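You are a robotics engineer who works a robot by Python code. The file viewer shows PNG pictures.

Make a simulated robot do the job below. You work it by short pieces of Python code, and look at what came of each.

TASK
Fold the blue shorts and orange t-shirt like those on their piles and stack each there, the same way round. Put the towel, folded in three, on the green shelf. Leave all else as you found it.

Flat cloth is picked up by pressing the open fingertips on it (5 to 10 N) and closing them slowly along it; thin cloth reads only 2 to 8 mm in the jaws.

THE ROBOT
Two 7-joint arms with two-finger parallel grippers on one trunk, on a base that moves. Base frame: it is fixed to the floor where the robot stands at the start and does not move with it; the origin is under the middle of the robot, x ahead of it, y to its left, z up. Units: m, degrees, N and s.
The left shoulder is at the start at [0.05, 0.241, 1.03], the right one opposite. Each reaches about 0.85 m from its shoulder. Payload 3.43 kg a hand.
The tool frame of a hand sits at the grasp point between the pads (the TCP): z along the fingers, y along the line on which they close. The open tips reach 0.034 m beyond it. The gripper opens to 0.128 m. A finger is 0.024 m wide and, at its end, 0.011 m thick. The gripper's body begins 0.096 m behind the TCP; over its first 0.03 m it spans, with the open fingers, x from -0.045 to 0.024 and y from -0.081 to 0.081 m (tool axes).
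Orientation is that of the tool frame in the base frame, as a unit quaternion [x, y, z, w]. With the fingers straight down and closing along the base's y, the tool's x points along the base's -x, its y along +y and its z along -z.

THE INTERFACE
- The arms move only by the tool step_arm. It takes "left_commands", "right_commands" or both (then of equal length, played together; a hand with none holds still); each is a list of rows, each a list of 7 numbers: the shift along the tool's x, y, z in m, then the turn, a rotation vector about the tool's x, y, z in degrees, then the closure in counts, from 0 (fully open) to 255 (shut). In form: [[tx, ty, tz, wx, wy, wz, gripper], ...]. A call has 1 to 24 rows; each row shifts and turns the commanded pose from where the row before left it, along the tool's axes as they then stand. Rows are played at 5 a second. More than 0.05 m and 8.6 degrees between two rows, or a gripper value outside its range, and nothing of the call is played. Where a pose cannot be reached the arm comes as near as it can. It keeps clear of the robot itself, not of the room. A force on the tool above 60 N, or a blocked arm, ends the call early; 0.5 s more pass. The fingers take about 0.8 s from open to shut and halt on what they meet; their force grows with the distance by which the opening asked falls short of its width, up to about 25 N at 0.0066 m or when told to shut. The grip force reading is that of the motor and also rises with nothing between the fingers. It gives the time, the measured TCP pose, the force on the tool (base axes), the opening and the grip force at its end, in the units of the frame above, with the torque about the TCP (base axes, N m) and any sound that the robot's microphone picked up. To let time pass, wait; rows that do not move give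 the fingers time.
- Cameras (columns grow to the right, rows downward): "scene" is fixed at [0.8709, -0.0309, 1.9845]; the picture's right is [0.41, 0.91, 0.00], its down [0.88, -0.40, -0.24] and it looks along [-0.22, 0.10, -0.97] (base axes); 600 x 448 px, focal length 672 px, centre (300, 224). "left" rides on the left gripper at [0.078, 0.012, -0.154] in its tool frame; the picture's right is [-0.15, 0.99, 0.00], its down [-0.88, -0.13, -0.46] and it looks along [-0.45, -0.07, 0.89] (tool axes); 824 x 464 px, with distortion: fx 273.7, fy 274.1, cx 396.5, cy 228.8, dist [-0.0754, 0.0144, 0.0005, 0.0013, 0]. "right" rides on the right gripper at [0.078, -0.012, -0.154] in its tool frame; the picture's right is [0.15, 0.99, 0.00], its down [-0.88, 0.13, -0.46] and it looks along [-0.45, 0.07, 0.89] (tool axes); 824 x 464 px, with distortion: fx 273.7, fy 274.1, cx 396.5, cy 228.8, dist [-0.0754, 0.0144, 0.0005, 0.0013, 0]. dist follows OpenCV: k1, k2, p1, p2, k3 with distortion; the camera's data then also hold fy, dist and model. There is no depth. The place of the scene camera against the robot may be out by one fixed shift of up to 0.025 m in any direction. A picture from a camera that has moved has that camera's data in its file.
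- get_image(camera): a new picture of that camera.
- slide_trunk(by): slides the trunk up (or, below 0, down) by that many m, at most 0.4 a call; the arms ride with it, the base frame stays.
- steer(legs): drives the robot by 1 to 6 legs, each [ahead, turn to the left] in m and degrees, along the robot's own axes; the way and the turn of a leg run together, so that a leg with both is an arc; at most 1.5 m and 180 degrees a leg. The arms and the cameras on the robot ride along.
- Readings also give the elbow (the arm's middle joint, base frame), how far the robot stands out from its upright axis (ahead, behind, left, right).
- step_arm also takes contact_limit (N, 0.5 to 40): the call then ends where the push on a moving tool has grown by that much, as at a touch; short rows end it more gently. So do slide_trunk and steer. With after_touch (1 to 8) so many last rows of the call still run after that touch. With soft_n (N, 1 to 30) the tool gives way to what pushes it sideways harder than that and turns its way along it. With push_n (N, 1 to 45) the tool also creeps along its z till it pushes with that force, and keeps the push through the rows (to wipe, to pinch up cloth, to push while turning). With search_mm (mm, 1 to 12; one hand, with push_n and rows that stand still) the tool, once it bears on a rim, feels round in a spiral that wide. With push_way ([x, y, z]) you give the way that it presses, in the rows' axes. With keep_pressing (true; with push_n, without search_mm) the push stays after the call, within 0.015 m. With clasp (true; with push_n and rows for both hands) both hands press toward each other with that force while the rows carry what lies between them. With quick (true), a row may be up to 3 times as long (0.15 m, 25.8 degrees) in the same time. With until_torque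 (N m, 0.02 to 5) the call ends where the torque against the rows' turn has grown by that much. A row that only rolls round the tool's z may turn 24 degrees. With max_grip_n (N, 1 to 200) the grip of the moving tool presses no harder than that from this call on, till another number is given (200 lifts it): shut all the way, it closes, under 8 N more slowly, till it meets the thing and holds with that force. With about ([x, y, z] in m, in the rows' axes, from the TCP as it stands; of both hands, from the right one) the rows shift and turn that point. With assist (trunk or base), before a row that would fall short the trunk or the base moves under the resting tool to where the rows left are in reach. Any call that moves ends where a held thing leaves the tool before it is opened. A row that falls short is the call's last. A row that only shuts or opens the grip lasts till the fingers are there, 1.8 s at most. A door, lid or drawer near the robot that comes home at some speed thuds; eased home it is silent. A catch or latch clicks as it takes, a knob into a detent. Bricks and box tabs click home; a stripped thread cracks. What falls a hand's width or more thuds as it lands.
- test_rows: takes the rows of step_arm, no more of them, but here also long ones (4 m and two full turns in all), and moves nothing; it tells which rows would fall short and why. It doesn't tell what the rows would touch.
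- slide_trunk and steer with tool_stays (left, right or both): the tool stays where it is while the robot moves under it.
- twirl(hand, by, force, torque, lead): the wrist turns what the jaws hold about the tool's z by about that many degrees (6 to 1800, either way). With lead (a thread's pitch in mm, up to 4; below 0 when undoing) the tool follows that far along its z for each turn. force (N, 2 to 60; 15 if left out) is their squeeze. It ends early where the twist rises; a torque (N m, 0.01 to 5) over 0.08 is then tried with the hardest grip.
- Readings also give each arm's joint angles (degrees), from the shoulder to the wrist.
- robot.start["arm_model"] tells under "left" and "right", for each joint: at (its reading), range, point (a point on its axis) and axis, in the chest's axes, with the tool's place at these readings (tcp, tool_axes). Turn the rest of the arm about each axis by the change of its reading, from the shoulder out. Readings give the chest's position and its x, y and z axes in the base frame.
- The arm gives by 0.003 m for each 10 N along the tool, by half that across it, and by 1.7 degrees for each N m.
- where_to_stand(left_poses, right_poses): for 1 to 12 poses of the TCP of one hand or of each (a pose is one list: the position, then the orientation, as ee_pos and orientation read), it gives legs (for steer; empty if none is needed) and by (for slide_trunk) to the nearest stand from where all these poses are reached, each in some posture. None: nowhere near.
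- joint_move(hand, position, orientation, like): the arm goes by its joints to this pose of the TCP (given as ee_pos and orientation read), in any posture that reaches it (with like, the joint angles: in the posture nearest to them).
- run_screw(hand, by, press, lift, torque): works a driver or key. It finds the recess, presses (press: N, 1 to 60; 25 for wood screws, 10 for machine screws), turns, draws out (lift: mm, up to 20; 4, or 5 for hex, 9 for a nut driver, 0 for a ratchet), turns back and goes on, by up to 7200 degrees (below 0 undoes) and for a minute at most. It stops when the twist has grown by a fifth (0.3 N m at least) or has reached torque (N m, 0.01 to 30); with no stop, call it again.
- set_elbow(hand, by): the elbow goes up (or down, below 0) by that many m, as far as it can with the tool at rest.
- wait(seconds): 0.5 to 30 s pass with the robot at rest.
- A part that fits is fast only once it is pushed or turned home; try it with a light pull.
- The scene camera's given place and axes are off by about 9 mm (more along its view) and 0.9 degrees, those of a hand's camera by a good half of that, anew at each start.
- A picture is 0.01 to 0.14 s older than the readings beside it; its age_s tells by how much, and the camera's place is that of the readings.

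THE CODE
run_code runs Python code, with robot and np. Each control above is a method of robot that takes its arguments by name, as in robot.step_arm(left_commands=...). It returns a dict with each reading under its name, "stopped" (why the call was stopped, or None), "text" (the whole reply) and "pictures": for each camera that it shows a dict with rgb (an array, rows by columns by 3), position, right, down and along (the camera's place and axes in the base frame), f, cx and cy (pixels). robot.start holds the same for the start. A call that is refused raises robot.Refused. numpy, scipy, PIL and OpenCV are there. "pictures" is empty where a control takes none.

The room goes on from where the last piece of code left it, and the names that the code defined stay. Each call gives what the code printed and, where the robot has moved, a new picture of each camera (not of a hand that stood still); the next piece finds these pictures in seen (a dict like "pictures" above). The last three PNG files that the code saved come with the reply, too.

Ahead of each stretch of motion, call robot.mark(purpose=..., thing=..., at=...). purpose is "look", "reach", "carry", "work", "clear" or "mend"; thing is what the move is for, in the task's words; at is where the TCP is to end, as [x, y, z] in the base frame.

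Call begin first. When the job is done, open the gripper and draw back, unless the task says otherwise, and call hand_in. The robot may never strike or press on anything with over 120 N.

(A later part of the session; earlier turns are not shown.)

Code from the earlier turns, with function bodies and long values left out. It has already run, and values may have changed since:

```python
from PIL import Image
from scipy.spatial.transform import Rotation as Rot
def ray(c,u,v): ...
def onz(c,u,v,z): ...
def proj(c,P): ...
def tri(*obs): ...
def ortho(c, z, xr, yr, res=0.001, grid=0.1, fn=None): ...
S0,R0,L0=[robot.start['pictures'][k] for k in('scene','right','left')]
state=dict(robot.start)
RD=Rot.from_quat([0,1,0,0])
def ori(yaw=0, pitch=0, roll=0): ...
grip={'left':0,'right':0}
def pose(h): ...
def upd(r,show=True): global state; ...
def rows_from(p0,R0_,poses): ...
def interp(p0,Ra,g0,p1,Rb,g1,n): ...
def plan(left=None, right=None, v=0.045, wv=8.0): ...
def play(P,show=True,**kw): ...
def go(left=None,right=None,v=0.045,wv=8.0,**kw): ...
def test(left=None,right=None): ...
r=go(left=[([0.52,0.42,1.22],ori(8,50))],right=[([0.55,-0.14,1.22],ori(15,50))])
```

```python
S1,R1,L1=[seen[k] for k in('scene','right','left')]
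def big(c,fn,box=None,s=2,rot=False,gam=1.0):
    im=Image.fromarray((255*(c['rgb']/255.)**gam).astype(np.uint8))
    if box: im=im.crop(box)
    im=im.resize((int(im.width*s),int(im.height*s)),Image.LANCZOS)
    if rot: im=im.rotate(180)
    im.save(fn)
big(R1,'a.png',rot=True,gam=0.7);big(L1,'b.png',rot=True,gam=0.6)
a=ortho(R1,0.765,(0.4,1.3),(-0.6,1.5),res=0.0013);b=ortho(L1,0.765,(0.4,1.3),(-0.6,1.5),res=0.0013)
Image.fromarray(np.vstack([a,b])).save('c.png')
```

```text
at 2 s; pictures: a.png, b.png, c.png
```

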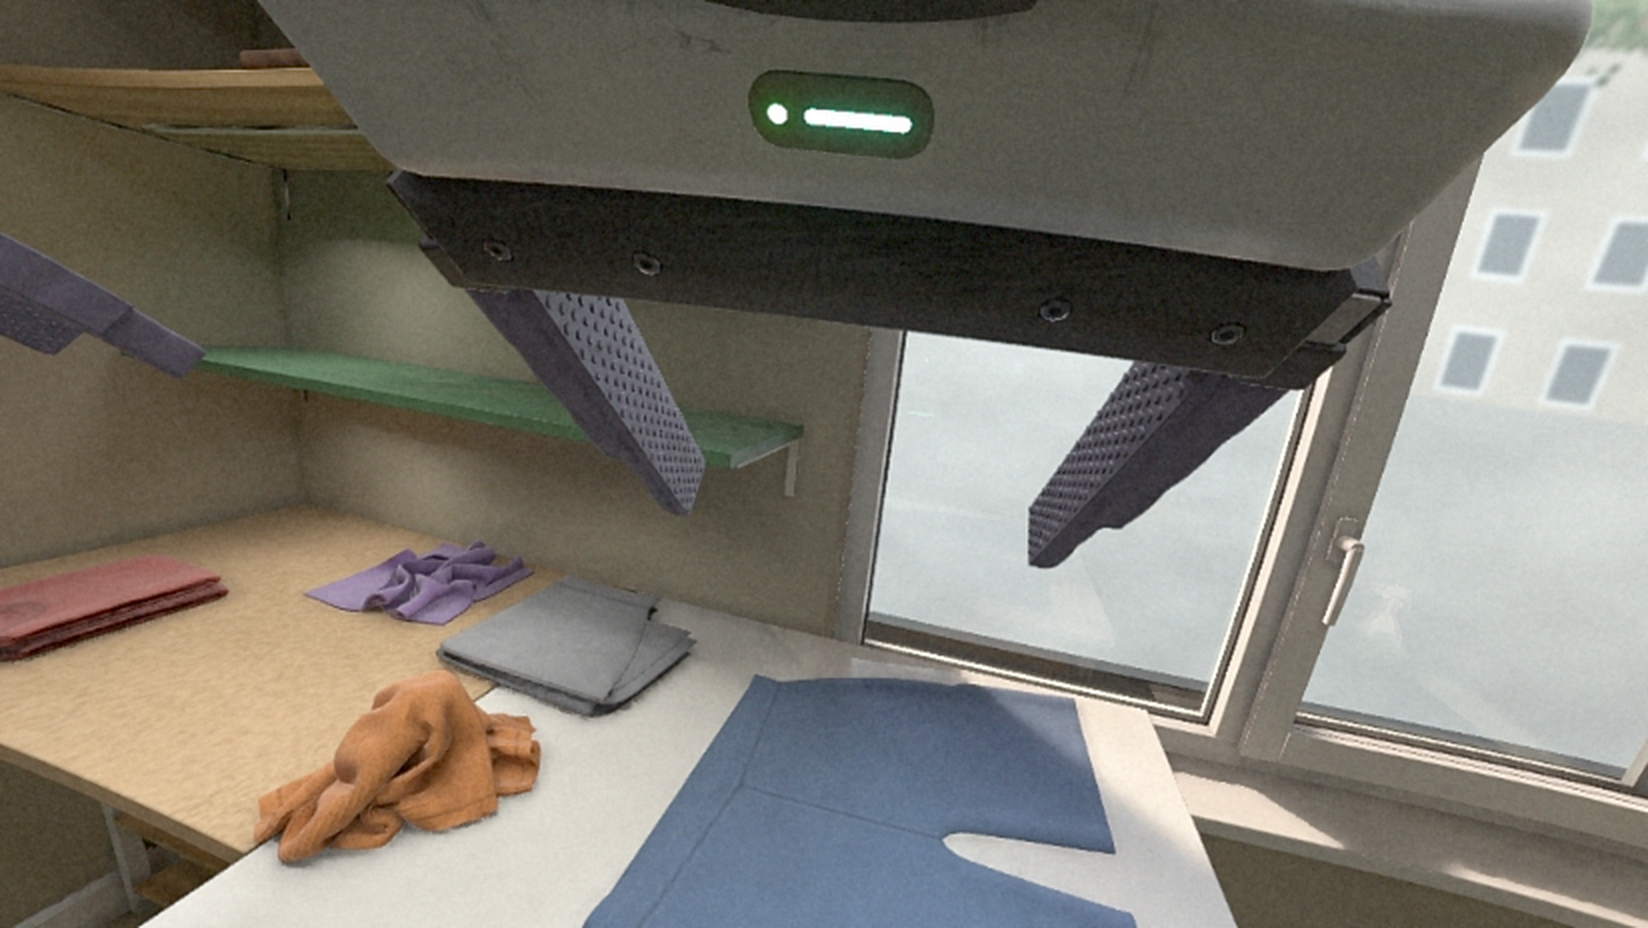

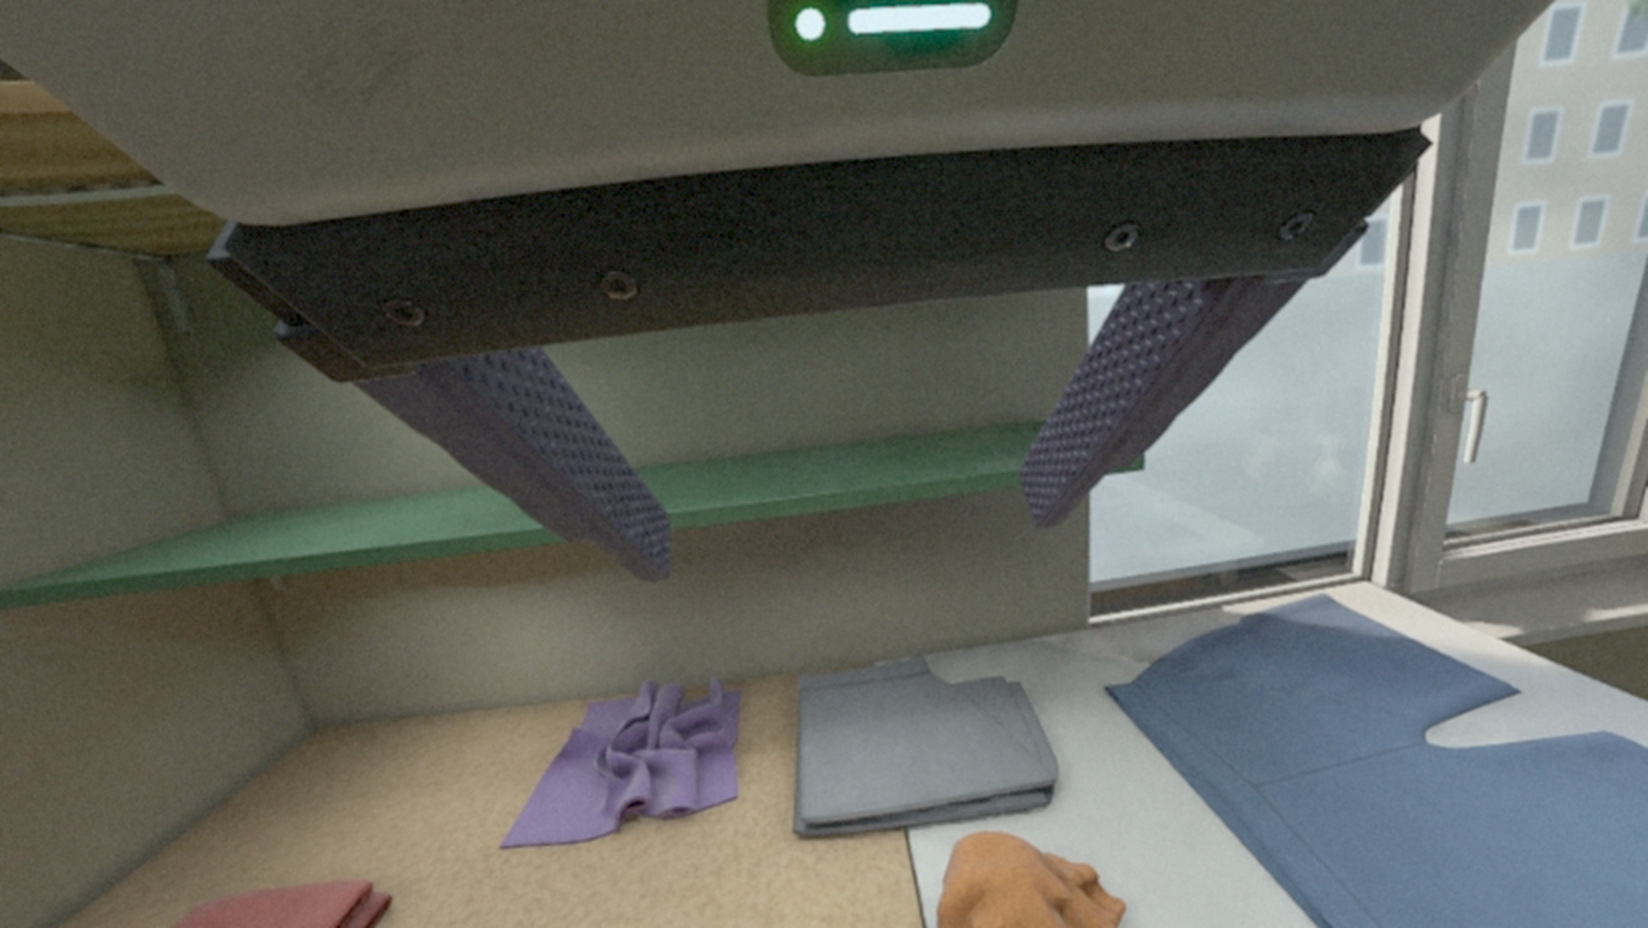

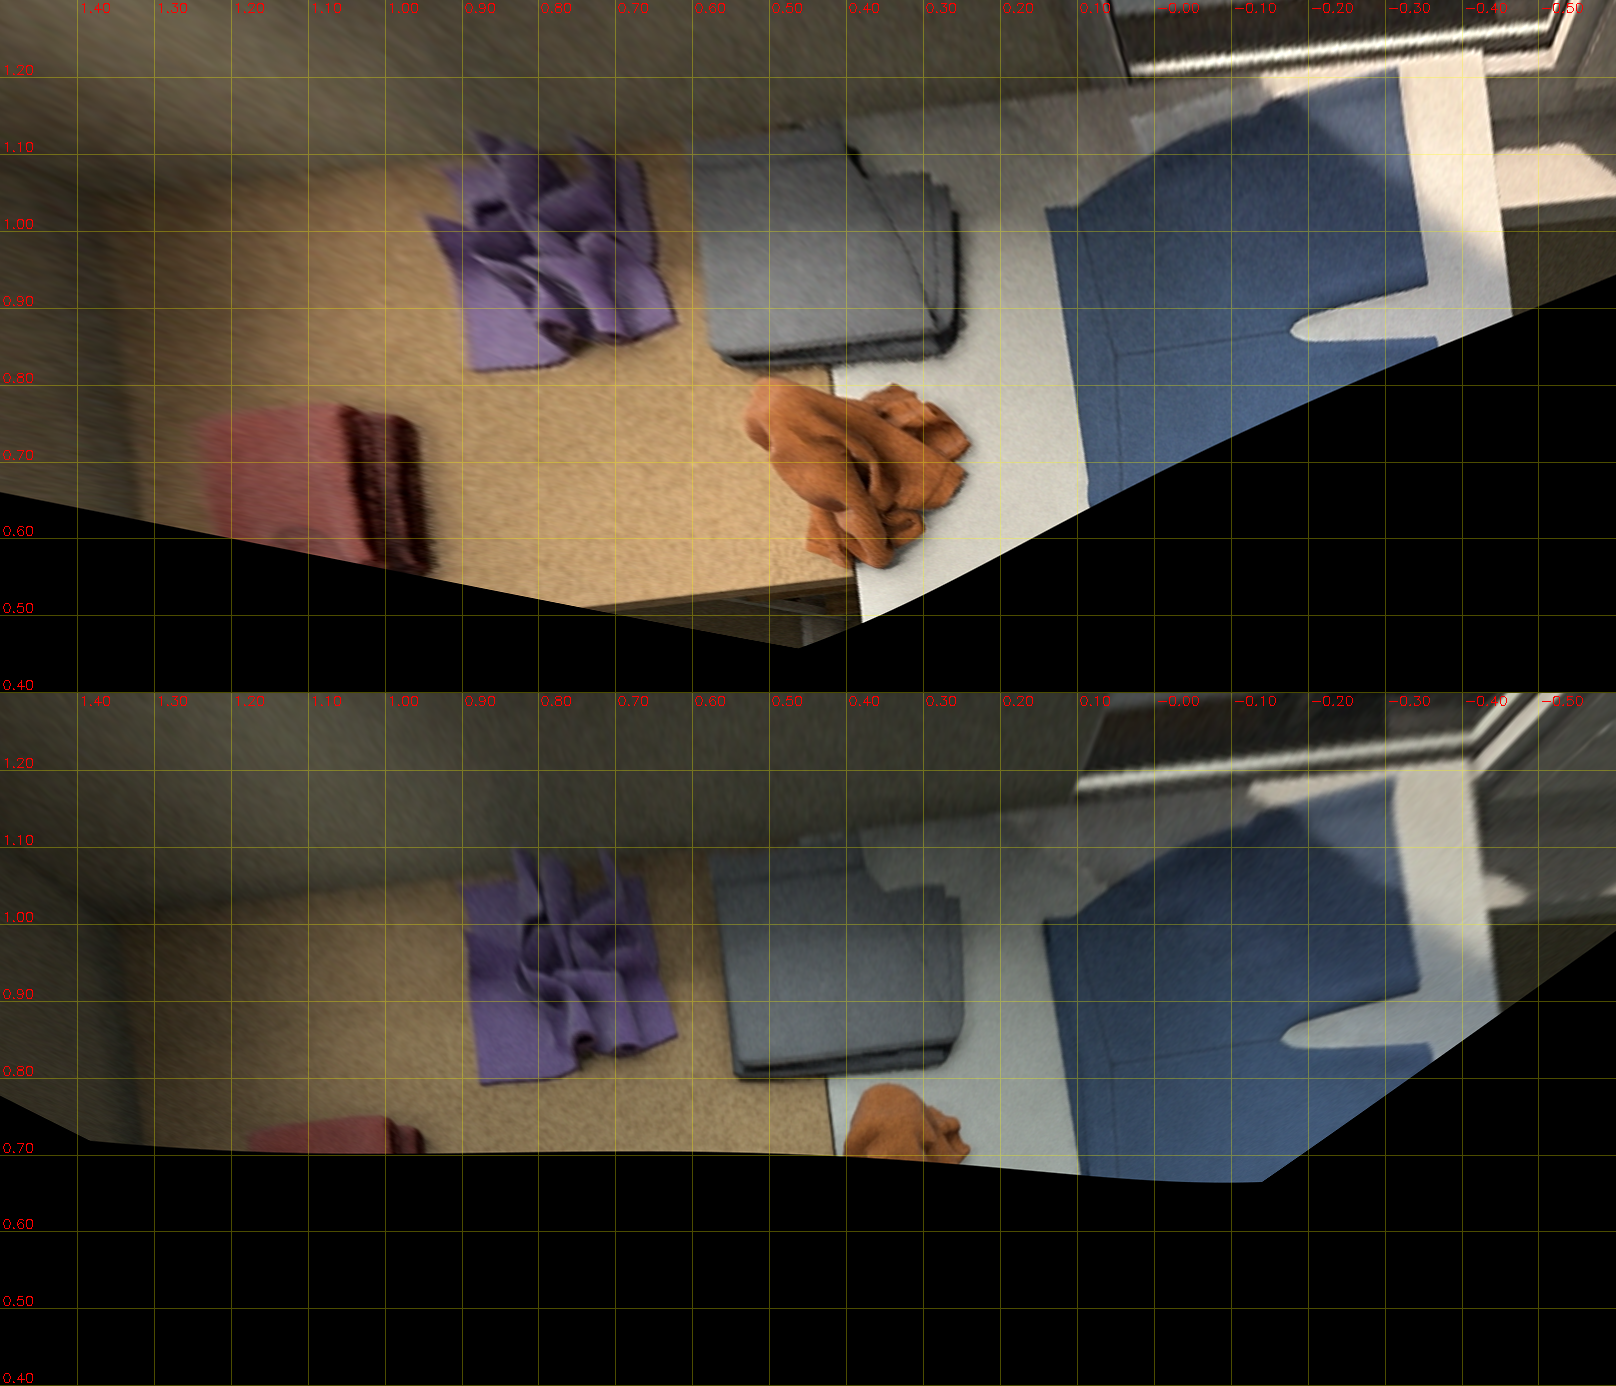

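```python
def avg(cam,n=6):
    ims=[robot.get_image(camera=cam)['pictures'][cam] for i in range(n)]
    c=dict(ims[0]);c['rgb']=np.mean([i['rgb'] for i in ims],0).round().astype(np.uint8);
    c['sd']=float(np.std([i['rgb'].astype(float) for i in ims],0).mean());return c
S1,R1,L1=avg('scene'),avg('right'),avg('left');print(S1['sd'],R1['sd'],L1['sd'])
big(R1,'a.png',(460,90,620,190),9,True,0.7);big(L1,'b.png',(280,30,440,150),9,True,0.55);big(S1,'c.png',(420,240,550,380),8,False,0.7)
```

```text
1.4822967299970493 3.836927328217521 3.201534218740651
at 2 s; pictures: a.png, b.png, c.png
```

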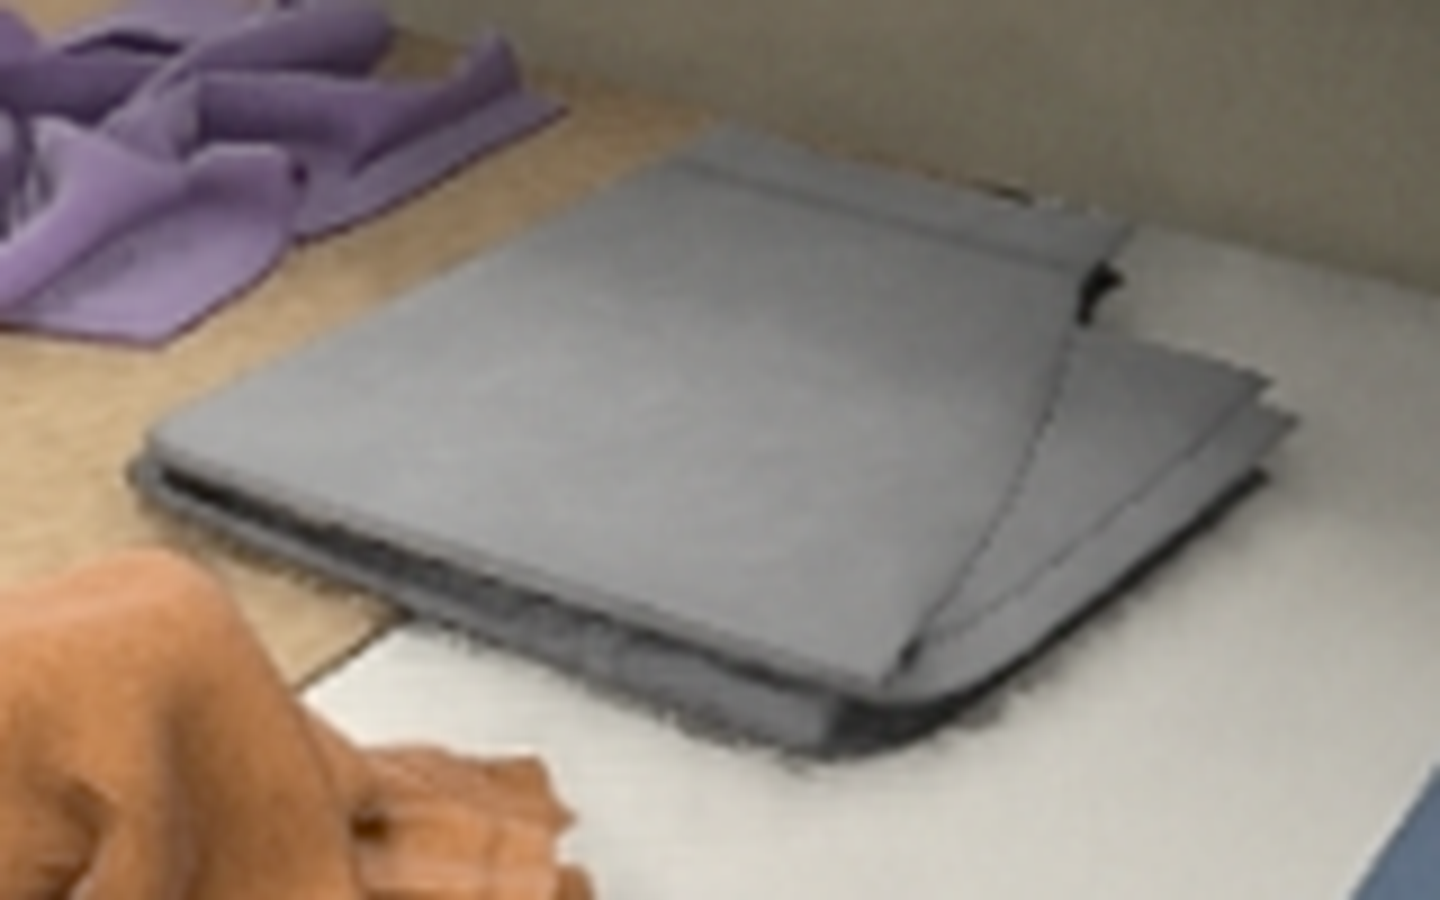

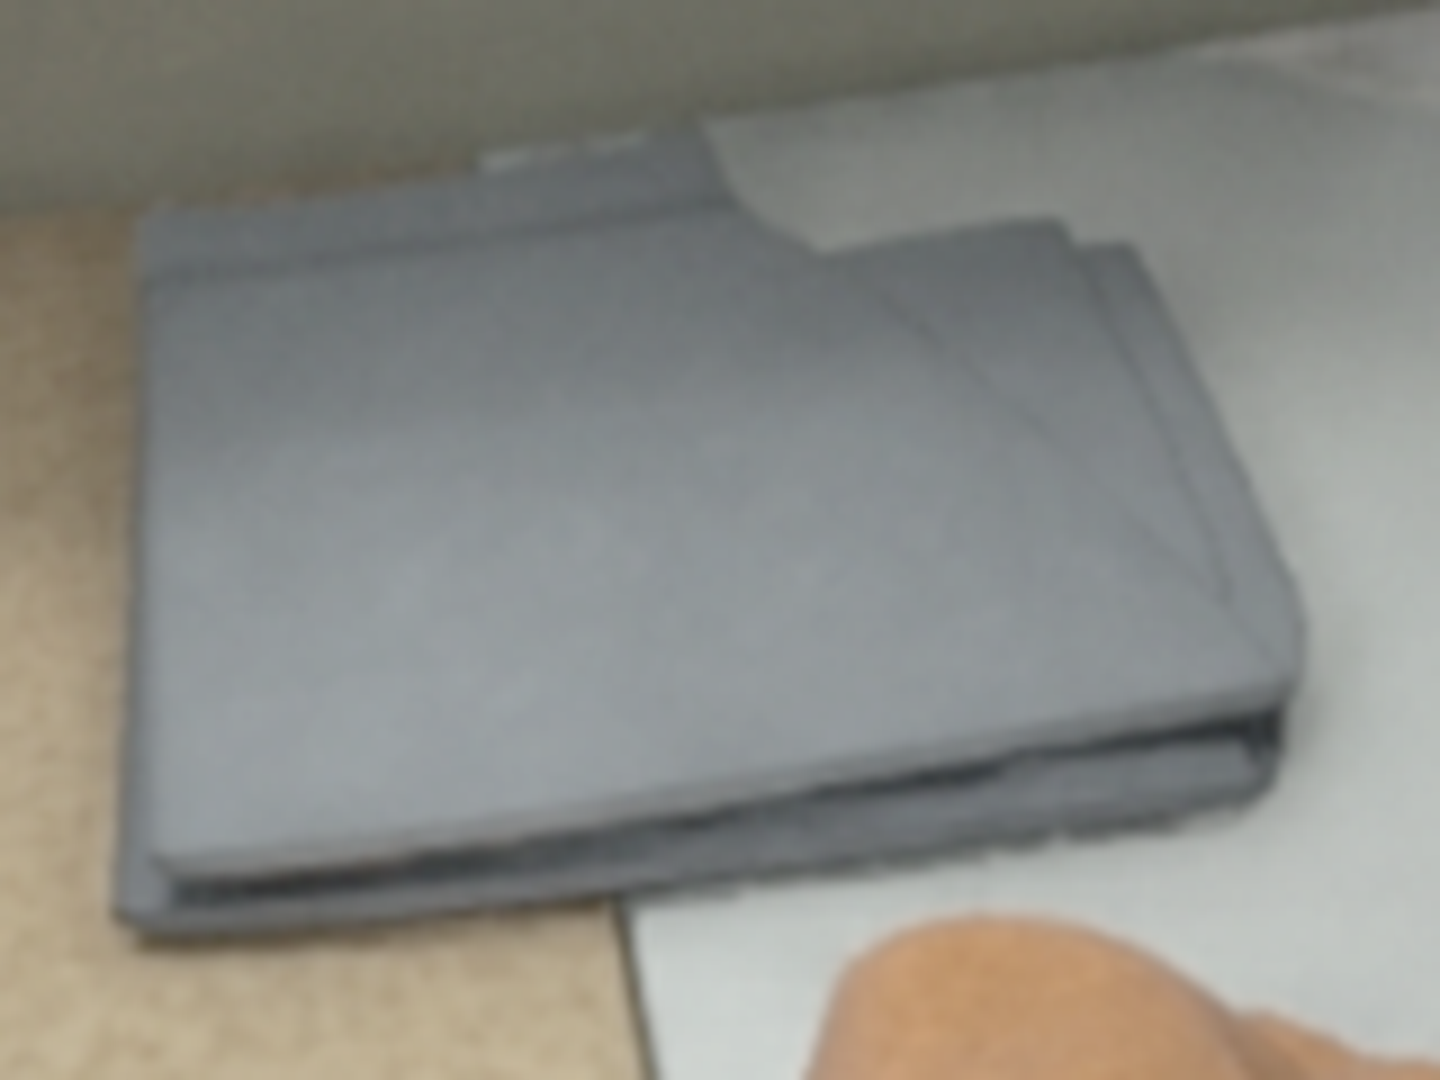

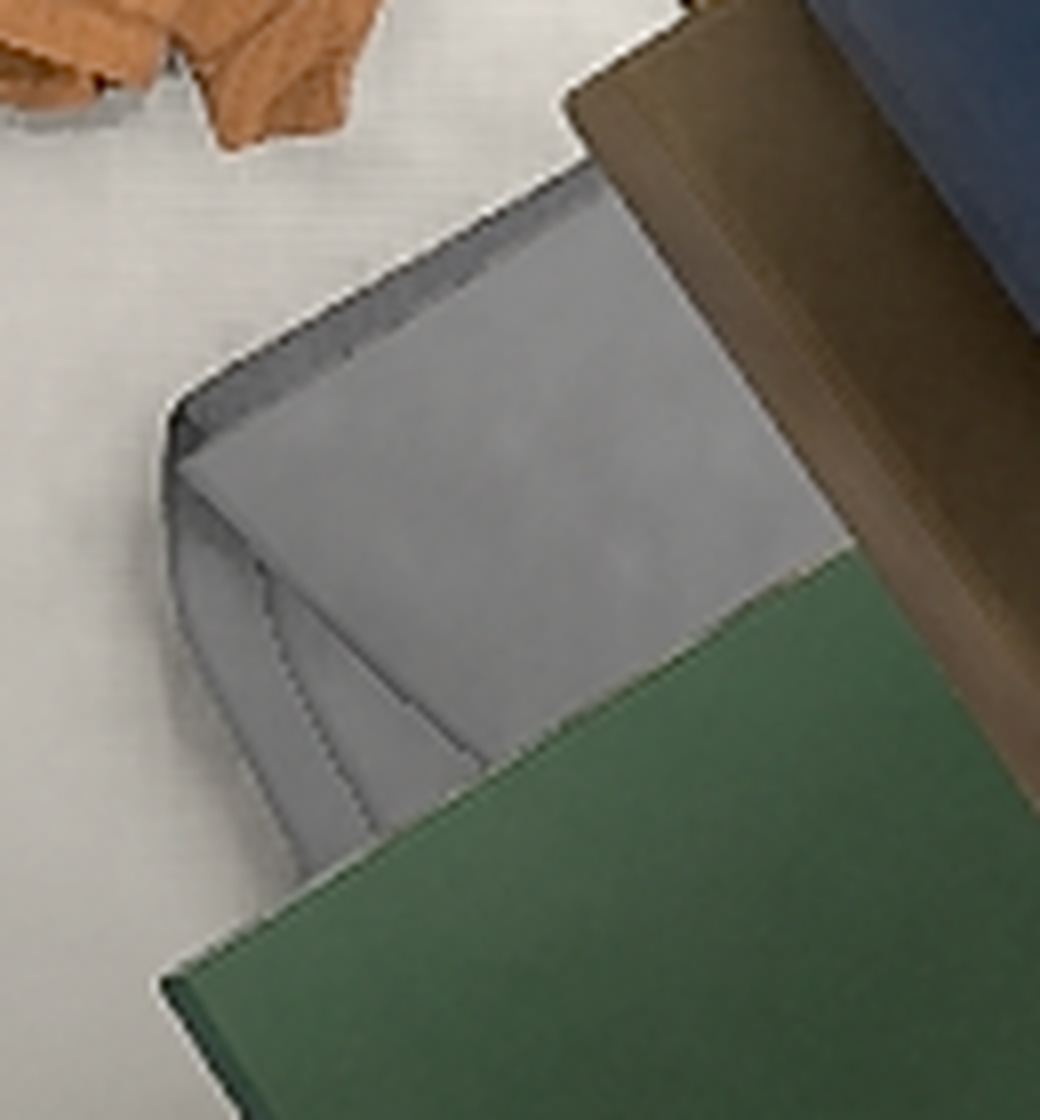

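```python
from scipy.optimize import least_squares
def r2(u,v): return (824-u/2-0.5,464-v/2-0.5)
def n2(u,v): return (u/2-0.5,v/2-0.5)
def s25(u,v): return (u/2.5-0.5,v/2.5-0.5)
views={'S':(S0,'scene'),'R0':(R0,'right'),'L0':(L0,'left'),'R1':(R1,'right'),'L1':(L1,'left')}
obs={'NL':{'S':s25(997,218),'R0':n2(1335,419),'L0':n2(968,294)},
'NR':{'R0':n2(313,386),'L0':n2(60,552)},
'hemNO':{'S':s25(73,808),'R0':n2(424,435),'L0':n2(149,565)},
'waistN':{'S':s25(741,585),'R0':n2(963,554),'L0':n2(630,556)},
'waistF':{'S':s25(1058,1057),'R1':r2(756,675),'L1':r2(1106,688)},
'crotch':{'S':s25(545,1052),'R1':r2(943,840),'L1':r2(1425,736)},
'T':{'S':s25(822,864),'R1':r2(742,785),'L1':r2(1255,786)},
'hemFI':{'R1':r2(1115,852),'L1':r2(1520,691)},
'hemFO':{'R1':r2(1075,699),'L1':r2(1325,595)},
'hemNI':{'R1':r2(1132,912),'L1':r2(1605,731)},
'FR':{'R1':r2(1144,710),'L1':r2(1368,584)},
'towel':{'R0':n2(1502,728),'L0':n2(1455,597),'R1':r2(305,595),'L1':r2(500,847)},
'shelf':{'S':s25(1108,903),'R1':r2(733,455),'L1':r2(1143,455)}}
dz={k:0.003 for k in obs};dz.update(NL=0,NR=0,FR=0);dz.pop('shelf')
def tip(p,q,s): return np.array(p)+Rot.from_quat(q).apply([0,s*0.069,0.034])
st=robot.start
fixed=[(tip(st['right_ee_pos'],st['right_orientation'],-1),s25(208,400)),(tip(st['right_ee_pos'],st['right_orientation'],1),s25(426,308)),
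(tip(st['left_ee_pos'],st['left_orientation'],-1),s25(773,181)),(tip(st['left_ee_pos'],st['left_orientation'],1),s25(970,98)),
(tip(state['right_ee_pos'],state['right_orientation'],-1),(65,227)),(tip(state['right_ee_pos'],state['right_orientation'],1),(163,153))]
def fixc(c,x):
    M=np.array([c['right'],c['down'],c['along']]).T
    d=dict(c);d['position']=np.array(c['position'])+M@x[:3];M2=M@Rot.from_rotvec(x[3:6]).as_matrix()
    d['right'],d['down'],d['along']=M2.T;return d
names=list(obs);ci={'scene':0,'right':6,'left':12}
P0=np.array([tri(*[(views[v][0],*uv) for v,uv in obs[k].items()])[0] for k in names])
def res(x,zt=None):
    out=[];P=x[19:].reshape(-1,3)
    C={v:fixc(c,x[ci[n]:ci[n]+6]) for v,(c,n) in views.items()}
    for k,p in zip(names,P):
        for v,uv in obs[k].items(): out+=list((proj(C[v],p)-uv)/0.8)
        if k in dz: out.append((p[2]-x[18]-dz[k])/0.0015)
    for p,uv in fixed: out+=list((proj(C['S'],p)-uv)/1.5)
    out+=list(x[0:3]/0.015)+list(x[3:6]/0.012)+list(x[6:9]/0.004)+list(x[9:12]/0.008)+list(x[12:15]/0.004)+list(x[15:18]/0.008)
    if zt: out.append((x[18]-zt)/0.001)
    return np.array(out)
sol=least_squares(res,np.r_[np.zeros(18),0.76,P0.ravel()],loss='soft_l1');X=sol.x
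print(X[:18].reshape(3,6).round(4),'table z',X[18],np.abs(sol.fun).max(),np.sqrt((sol.fun**2).mean()))
PT=dict(zip(names,X[19:].reshape(-1,3)))
for k in PT: print(k,PT[k].round(3))
def cal(c,n): return fixc(c,X[ci[n]:ci[n]+6])
Sc=cal(S1,'scene')
for uv in[(215,114),(255,102),(130,155),(163,142)]: print('wheel',onz(Sc,*uv,0.08).round(3))
```

```text
[[-0.0073  0.0045  0.0397 -0.003   0.0094  0.0006]
 [ 0.0057  0.0015 -0.0077  0.0074  0.0045 -0.0039]
 [-0.0029  0.0001  0.0035 -0.0025 -0.0033 -0.0026]] table z 0.7666405956795135 2.9283798680896567 0.8136181867440879
NL [0.44  0.373 0.766]
NR [ 0.548 -0.501  0.766]
hemNO [ 0.574 -0.407  0.771]
waistN [0.621 0.079 0.772]
waistF [1.004 0.138 0.77 ]
crotch [ 0.859 -0.174  0.769]
T [0.822 0.049 0.768]
hemFI [ 0.918 -0.351  0.769]
hemFO [ 1.186 -0.312  0.77 ]
hemNI [ 0.85  -0.362  0.769]
FR [ 1.215 -0.416  0.767]
towel [0.793 0.865 0.77 ]
shelf [0.909 0.142 1.116]
wheel [0.045 0.077 0.08 ]
wheel [0.059 0.201 0.08 ]
wheel [ 0.062 -0.199  0.08 ]
wheel [ 0.064 -0.096  0.08 ]
at 2 s; pictures: none, as the robot has not moved
```

```python
TH=np.radians(7.04);Rt=Rot.from_euler('z',TH)
def T(p): return Rt.inv().apply(p)      # base -> table frame (u to the wall, v left)
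def B(*p): return Rt.apply(np.array(p if len(p)==3 else p[0],float))
def tcam(c,n):
    d=cal(c,n)
    for k in('position','right','down','along'): d[k]=T(d[k])
    return d
for k in PT: print(k,T(PT[k]).round(3))
St,R0t,L0t,R1t,L1t=tcam(S1,'scene'),tcam(R0,'right'),tcam(L0,'left'),tcam(R1,'right'),tcam(L1,'left')
print('cabinet foot',onz(R0t,140,195,0).round(2),onz(R0t,66,5,0).round(2),'bucket',onz(L0t,70,90,0).round(2))
print('door/left wall foot',onz(L0t,655,135,0).round(2),onz(R0t,700,172,0).round(2))
zr=lambda u,v:(620-u/9-0.5,190-v/9-0.5); zl=lambda u,v:(440-u/9-0.5,150-v/9-0.5); zs=lambda u,v:(420+u/8-0.5,240+v/8-0.5)
for n,a,b in[('near-left top',(150,435),(160,860)),('far-left',(725,120),(135,212)),('far-right waist',(1140,222),(700,120)),('near-right top',(885,688),(1295,680)),('hem1',(1272,382),(1060,220)),('hem2',(1298,417),(1135,245)),('near-left low',(130,470),(112,915))]:
    print(n,tri((R1t,*zr(*a)),(L1t,*zl(*b))))
print('near-right top',tri((R1t,*zr(885,688)),(L1t,*zl(1295,680)),(St,*zs(178,465))))
# upper shelf: front edge seen in R1, corner in scene
for z in(1.35,1.4,1.45,1.5,1.55): print(z,onz(St,490.5,252,z).round(3),onz(R1t,*r2(150,70),z).round(3),onz(R1t,*r2(290,170),z-0.02).round(3))
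print('shelf back right',tri((R1t,*r2(802,427)),(L1t,*r2(1040,422))), onz(R1t,*r2(802,427),1.116))
big(S1,'a.png',(0,0,300,180),5,False,0.7)
a=ortho(R1t,0.795,(0.7,1.2),(0.1,0.6),res=0.0007,grid=0.05);b=ortho(L1t,0.795,(0.7,1.2),(0.1,0.6),res=0.0007,grid=0.05)
Image.fromarray((255*(np.hstack([a,b])/255.)**0.6).astype(np.uint8)).save('b.png')
```

```text
NL [0.482 0.316 0.766]
NR [ 0.482 -0.564  0.766]
hemNO [ 0.52  -0.475  0.771]
waistN [0.626 0.002 0.772]
waistF [1.014 0.014 0.77 ]
crotch [ 0.831 -0.277  0.769]
T [ 0.821 -0.052  0.768]
hemFI [ 0.868 -0.46   0.769]
hemFO [ 1.139 -0.455  0.77 ]
hemNI [ 0.799 -0.463  0.769]
FR [ 1.155 -0.562  0.767]
towel [0.893 0.761 0.77 ]
shelf [0.92  0.03  1.116]
cabinet foot [ 0.77 -1.39  0.  ] [ 0.03 -1.39  0.  ] bucket [-0.01 -1.07  0.  ]
door/left wall foot [0.81 1.23 0.  ] [0.58 1.28 0.  ]
near-left top (array([0.8594, 0.4227, 0.7923]), [0.0007, 0.0007])
far-left (array([1.1229, 0.4324, 0.7891]), [0.0002, 0.0002])
far-right waist (array([1.1263, 0.2424, 0.7901]), [0.0012, 0.0012])
near-right top (array([0.859 , 0.1543, 0.7895]), [0.0001, 0.0001])
hem1 (array([1.0534, 0.144 , 0.7844]), [0.0001, 0.0001])
hem2 (array([1.0384, 0.1256, 0.7831]), [0.0007, 0.0007])
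near-left low (array([0.8623, 0.4362, 0.7747]), [0.0003, 0.0003])
near-right top (array([0.8574, 0.1546, 0.7908]), [0.0013, 0.0004, 0.0012])
1.35 [0.843 0.073 1.35 ] [0.537 0.159 1.35 ] [0.616 0.21  1.33 ]
1.4 [0.844 0.055 1.4  ] [0.639 0.384 1.4  ] [0.809 0.539 1.38 ]
1.45 [0.845 0.037 1.45 ] [0.742 0.61  1.45 ] [1.001 0.868 1.43 ]
1.5 [0.846 0.019 1.5  ] [0.845 0.835 1.5  ] [1.193 1.198 1.48 ]
1.55 [8.46e-01 1.00e-03 1.55e+00] [0.948 1.06  1.55 ] [1.385 1.527 1.53 ]
shelf back right (array([1.1759, 0.0321, 1.1143]), [0.0001, 0.0001]) [1.16748593 0.02935675 1.116     ]
at 2 s; pictures: a.png, b.png
```

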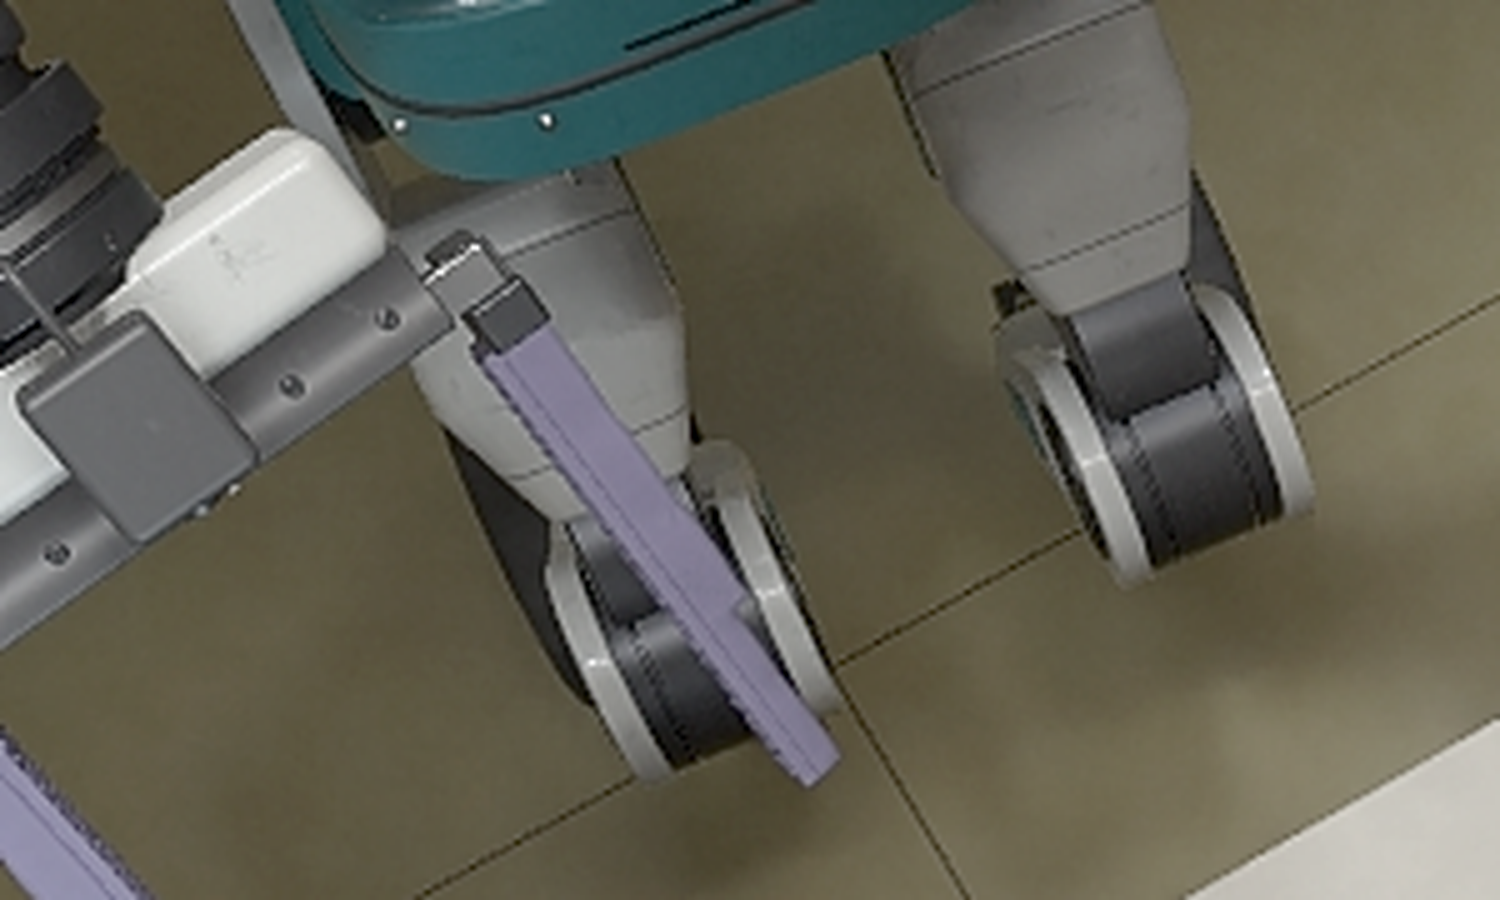

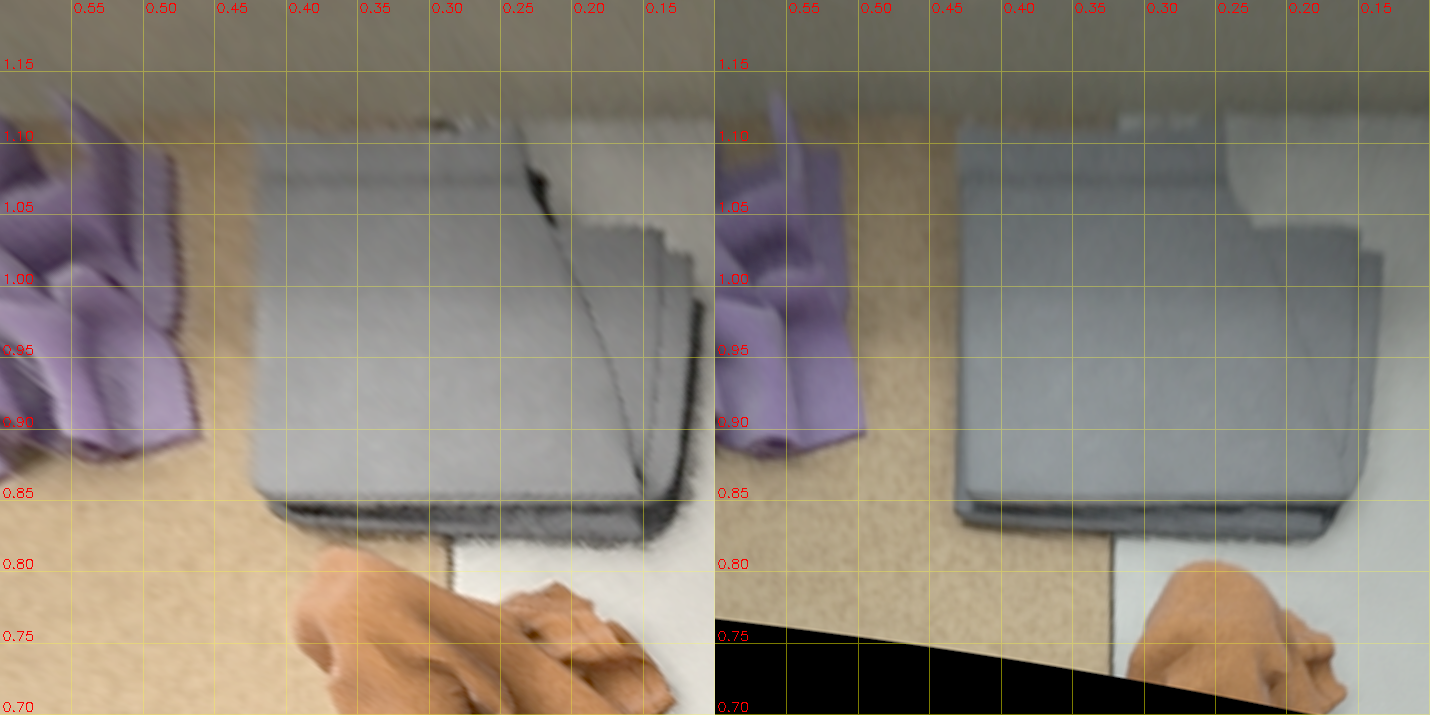

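```python
for z in(0.6,0.7,0.8,0.9,1.0): print(z,onz(Sc,105,36,z).round(3),onz(Sc,190,3,z).round(3),'thigh',onz(Sc,230,15,z).round(3))
def oT(yaw=0,pitch=0,roll=0): return ori(yaw+7.04,pitch,roll)
def tcp_from_tip(tipT,Q): return B(tipT)-Q.apply([0,0,0.034])
def P7(p,Q): return [*map(float,p),*map(float,Q.as_quat())]
for pit in(35,45,55):
    Q=oT(0,pit)
    r=robot.where_to_stand(left_poses=[P7(tcp_from_tip([0.99,-0.02,0.775],Q),Q)],right_poses=[P7(tcp_from_tip([1.11,-0.425,0.775],Q),Q)])
    print(pit,r['text'])
```

```text
0.6 [ 0.004 -0.104  0.6  ] [0.005 0.098 0.6  ] thigh [0.069 0.168 0.6  ]
0.7 [ 0.068 -0.099  0.7  ] [0.069 0.088 0.7  ] thigh [0.128 0.153 0.7  ]
0.8 [ 0.132 -0.094  0.8  ] [0.132 0.078 0.8  ] thigh [0.187 0.137 0.8  ]
0.9 [ 0.195 -0.089  0.9  ] [0.196 0.068 0.9  ] thigh [0.246 0.122 0.9  ]
1.0 [ 0.259 -0.084  1.   ] [0.26  0.058 1.   ] thigh [0.305 0.107 1.   ]
35 legs: [[0.0, -38.7], [0.4802, 0.0], [0.0, 53.7]]
by: 0.0
45 legs: [[0.0, -38.7], [0.4802, 0.0], [0.0, 53.7]]
by: 0.0
55 legs: [[0.0, -38.7], [0.4802, 0.0], [0.0, 53.7]]
by: 0.0
at 2 s; pictures: scene
```

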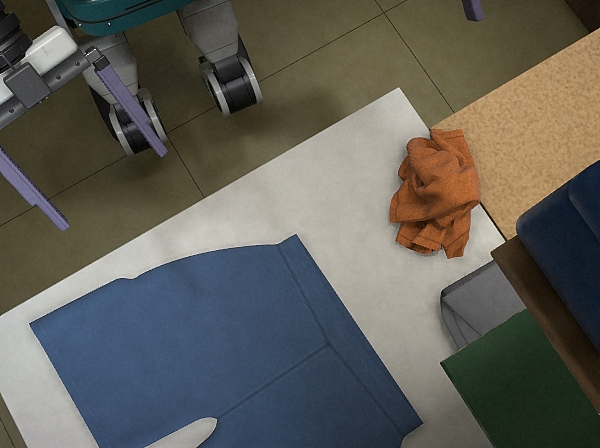

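```python
AM=robot.start['arm_model']
def fk(h,q,pts=False):
    m=AM[h];R=np.eye(3);t=np.zeros(3);P=[]
    for i in range(7):
        a=np.array(m['axis'][i]);a=a/np.linalg.norm(a);p=np.array(m['point'][i]);P.append(R@p+t)
        th=np.radians(q[i]-m['at'][i]);K=np.array([[0,-a[2],a[1]],[a[2],0,-a[0]],[-a[1],a[0],0]])
        Ri=np.eye(3)+np.sin(th)*K+(1-np.cos(th))*K@K;t=R@(p-Ri@p)+t;R=R@Ri
    p=R@np.array(m['tcp'])+t;M=R@np.array(m['tool_axes']).T
    return (p,M,P) if pts else (p,M)
print(fk('left',state['left_joint angles'])[0]+state['chest position'],state['left_ee_pos'],fk('right',state['right_joint angles'])[0]+state['chest position'])
def ik(h,pT,Q,base,q0=None,cz=1.03):
    # pT in table frame, Q in base frame; base=(u,v,heading in table frame)
    Rb=Rot.from_euler('z',base[2]+7.04,degrees=True)
    p=Rb.inv().apply(B(pT)-B(base[0],base[1],cz));M=(Rb.inv()*Q).as_matrix()
    rg=np.array(AM[h]['range'],float);rg[:,0]+=3;rg[:,1]-=3
    q0=np.clip(np.array(state[h+'_joint angles'] if q0 is None else q0,float),rg[:,0]+.1,rg[:,1]-.1)
    def f(q):
        a,Mq=fk(h,q);return np.r_[(a-p)*1000,Rot.from_matrix(Mq@M.T).as_rotvec()*300,(q-q0)*0.003]
    s=least_squares(f,q0,bounds=(rg[:,0],rg[:,1]));P=fk(h,s.x,True)[2]
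    w=lambda a:(T(Rb.apply(a))+[base[0],base[1],cz]).round(2)
    return s.x.round(0),round(float(np.linalg.norm(s.fun[:3])),1),round(float(np.degrees(np.linalg.norm(s.fun[3:6])/300)),1),w(P[3]),w(P[5])
def tt(tipT,Q): return np.array(tipT,float)-T(Q.apply([0,0,0.034]))
for base in[(0.30,-0.2,0),(0.30,-0.25,8)]:
  for pit in(40,50,60):
    Q=oT(0,pit)
    print(base,pit,'L',ik('left',tt([0.99,-0.02,0.775],Q),Q,base));print('   R',ik('right',tt([1.11,-0.425,0.775],Q),Q,base))
for base in[(0.30,-0.2,0),(0.1,-0.2,0)]:
  for pit in(0,20,40):
    Q=oT(0,pit)
    print(base,pit,'L',ik('left',tt([0.65,-0.03,0.785],Q),Q,base));print('   R',ik('right',tt([0.55,-0.445,0.785],Q),Q,base))
```

```text
[0.52013448 0.42094536 1.21993963] [0.5202, 0.4207, 1.2203] [ 0.55010996 -0.13962437  1.22000188]
(0.3, -0.2, 0) 40 L (array([  99.,   32., -113.,   86.,   60.,  -52.,   70.]), 0.0, 0.0, array([0.62, 0.19, 1.07]), array([ 0.82, -0.02,  0.98]))
   R (array([  91.,   17., -108.,   39.,  -95.,   43., -150.]), 0.0, 0.0, array([ 0.65, -0.51,  1.03]), array([ 0.94, -0.42,  0.98]))
(0.3, -0.2, 0) 50 L (array([  93.,   36., -109.,   94.,   39.,  -54.,   83.]), 0.0, 0.0, array([0.61, 0.21, 1.04]), array([ 0.78, -0.02,  0.95]))
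   R (array([  91.,   24., -111.,   55., -118.,   35., -125.]), 0.0, 0.0, array([ 0.64, -0.55,  1.03]), array([ 0.9 , -0.42,  0.95]))
(0.3, -0.2, 0) 60 L (array([  87.,   39., -108.,   99.,   18.,  -56.,   94.]), 0.0, 0.0, array([0.6 , 0.22, 1.01]), array([ 0.76, -0.02,  0.91]))
   R (array([  83.,   29., -100.,   63., -149.,   35., -107.]), 0.0, 0.0, array([ 0.63, -0.57,  0.99]), array([ 0.88, -0.42,  0.91]))
(0.3, -0.25, 8) 40 L (array([  98.,   26., -112.,   77.,   67.,  -47.,   58.]), 0.0, 0.0, array([0.58, 0.15, 1.06]), array([ 0.82, -0.02,  0.98]))
   R (array([  95.,   28., -113.,   56., -104.,   45., -132.]), 0.0, 0.0, array([ 0.68, -0.57,  1.05]), array([ 0.94, -0.42,  0.98]))
(0.3, -0.25, 8) 50 L (array([  92.,   31., -107.,   86.,   43.,  -46.,   73.]), 0.0, 0.0, array([0.57, 0.17, 1.03]), array([ 0.78, -0.02,  0.95]))
   R (array([  92.,   33., -110.,   67., -129.,   42., -112.]), 0.0, 0.0, array([ 0.67, -0.6 ,  1.03]), array([ 0.9 , -0.42,  0.95]))
(0.3, -0.25, 8) 60 L (array([  84.,   34., -103.,   91.,   20.,  -48.,   85.]), 0.0, 0.0, array([0.56, 0.19, 1.  ]), array([ 0.76, -0.02,  0.91]))
   R (array([  84.,   37., -103.,   74., -154.,   43.,  -96.]), 0.0, 0.0, array([ 0.66, -0.62,  1.  ]), array([ 0.88, -0.42,  0.91]))
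(0.3, -0.2, 0) 0 L (array([ 121.,   43., -120.,  127.,  104.,  -72.,   75.]), 0.0, 0.0, array([0.56, 0.24, 1.14]), array([ 0.65, -0.03,  1.06]))
   R (array([ 117.,   68., -112.,  141.,  -78.,   86., -110.]), 24.9, 3.7, array([ 0.47, -0.72,  1.08]), array([ 0.59, -0.45,  1.06]))
(0.3, -0.2, 0) 20 L (array([ 146.,   26., -144.,  141.,   87.,  -44.,   99.]), 13.8, 2.0, array([0.52, 0.17, 1.25]), array([ 0.58, -0.04,  1.04]))
   R (array([ 116.,   69., -110.,  141.,  -88.,   83., -110.]), 82.7, 12.4, array([ 0.47, -0.72,  1.08]), array([ 0.59, -0.45,  1.06]))
(0.3, -0.2, 0) 40 L (array([ 144.,    1., -144.,  141.,   63.,  -46.,  141.]), 64.9, 8.3, array([0.55, 0.04, 1.27]), array([ 0.55, -0.09,  1.  ]))
   R (array([  82.,  138., -144.,  141., -161.,   -2., -146.]), 136.7, 19.9, array([ 0.13, -0.66,  1.05]), array([ 0.35, -0.6 ,  0.85]))
(0.1, -0.2, 0) 0 L (array([ 106.,   27., -112.,   76.,  108.,  -80.,   45.]), 0.0, 0.0, array([0.43, 0.16, 1.1 ]), array([ 0.65, -0.03,  1.06]))
   R (array([ 114.,   49., -117.,  106.,  -77.,   78., -128.]), 0.0, 0.0, array([ 0.35, -0.66,  1.11]), array([ 0.55, -0.44,  1.06]))
(0.1, -0.2, 0) 20 L (array([ 111.,   37., -116.,  102.,   85.,  -65.,   67.]), 0.0, 0.0, array([0.4 , 0.21, 1.11]), array([ 0.56, -0.03,  1.04]))
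   R (array([ 116.,   60., -117.,  127., -102.,   70., -111.]), 0.0, 0.0, array([ 0.31, -0.7 ,  1.1 ]), array([ 0.46, -0.44,  1.04]))
(0.1, -0.2, 0) 40 L (array([ 103.,   44., -113.,  121.,   49.,  -68.,   89.]), 0.0, 0.0, array([0.38, 0.24, 1.08]), array([ 0.48, -0.03,  0.99]))
   R (array([  98.,   68., -108.,  141., -136.,   72.,  -98.]), 9.3, 0.9, array([ 0.28, -0.72,  1.04]), array([ 0.39, -0.45,  0.99]))
at 2 s; pictures: none, as the robot has not moved
```

```python
def base_now():
    x,y,h=state['robot x, y, heading'];p=T([x,y,0]);return (round(p[0],3),round(p[1],3),round(h-7.04,1))
def sim_legs(legs,b=None):
    u,v,h=b or base_now()
    for d,t in legs:
        a=np.radians(t);c=d if abs(a)<1e-6 else 2*d/a*np.sin(a/2);m=np.radians(h)+a/2
        u+=c*np.cos(m);v+=c*np.sin(m);h+=t
    return np.round([u,v,h],3)
legs=[[0,-46],[0.175,0],[0.2,56]];print(sim_legs(legs))
robot.mark(purpose="reach",thing="the blue shorts",at=list(map(float,B(0.82,-0.33,1.22))))
r=upd(robot.steer(legs=legs));print(base_now());print(r['text'])
```

```text
[ 0.279 -0.219  3.1  ]
t 8.5 stopped None
  left [0.7388, 0.3281, 1.22] [-0.152, 0.893, 0.07, 0.418] F [-0.8, -1.1, -2.1] w 0.1278 gf 0.0
  right [0.88, -0.2148, 1.22] [-0.207, 0.882, 0.097, 0.411] F [-0.3, -3.0, 0.8] w 0.1278 gf 0.0
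(np.float64(0.289), np.float64(-0.225), 4.6)
t: 8.5
left_ee_pos: [0.7388, 0.3281, 1.22]
left_orientation: [-0.152, 0.893, 0.07, 0.418]
left_wrist_force: [-0.8, -1.1, -2.1]
left_moment: [0.34, -0.56, 0.03]
left_grip_width: 0.1278
left_finger_force: 0.0
left_joint angles: [151.1, 60.3, -106.2, 85.9, 90.6, -86.5, 30.0]
left_elbow: [0.348, 0.331, 1.176]
right_ee_pos: [0.88, -0.2148, 1.22]
right_orientation: [-0.207, 0.882, 0.097, 0.411]
right_wrist_force: [-0.3, -3.0, 0.8]
right_moment: [0.49, -0.07, 0.51]
right_grip_width: 0.1278
right_finger_force: 0.0
right_joint angles: [139.2, 35.4, -94.2, 85.6, -82.1, 77.3, -140.5]
right_elbow: [0.613, -0.539, 1.229]
trunk travel left (down, up): [-0.201, 0.2]
robot x, y, heading: [0.3141, -0.1884, 11.6]
stands out: [0.6, 0.28, 0.56, 0.47]
chest position: [0.3135, -0.1871, 1.0299]
chest axes: [[0.9799, 0.1995, 0.0], [-0.1995, 0.9799, 0.0], [0.0, 0.0, 1.0]]
at 8 s; pictures: scene, right, left
```

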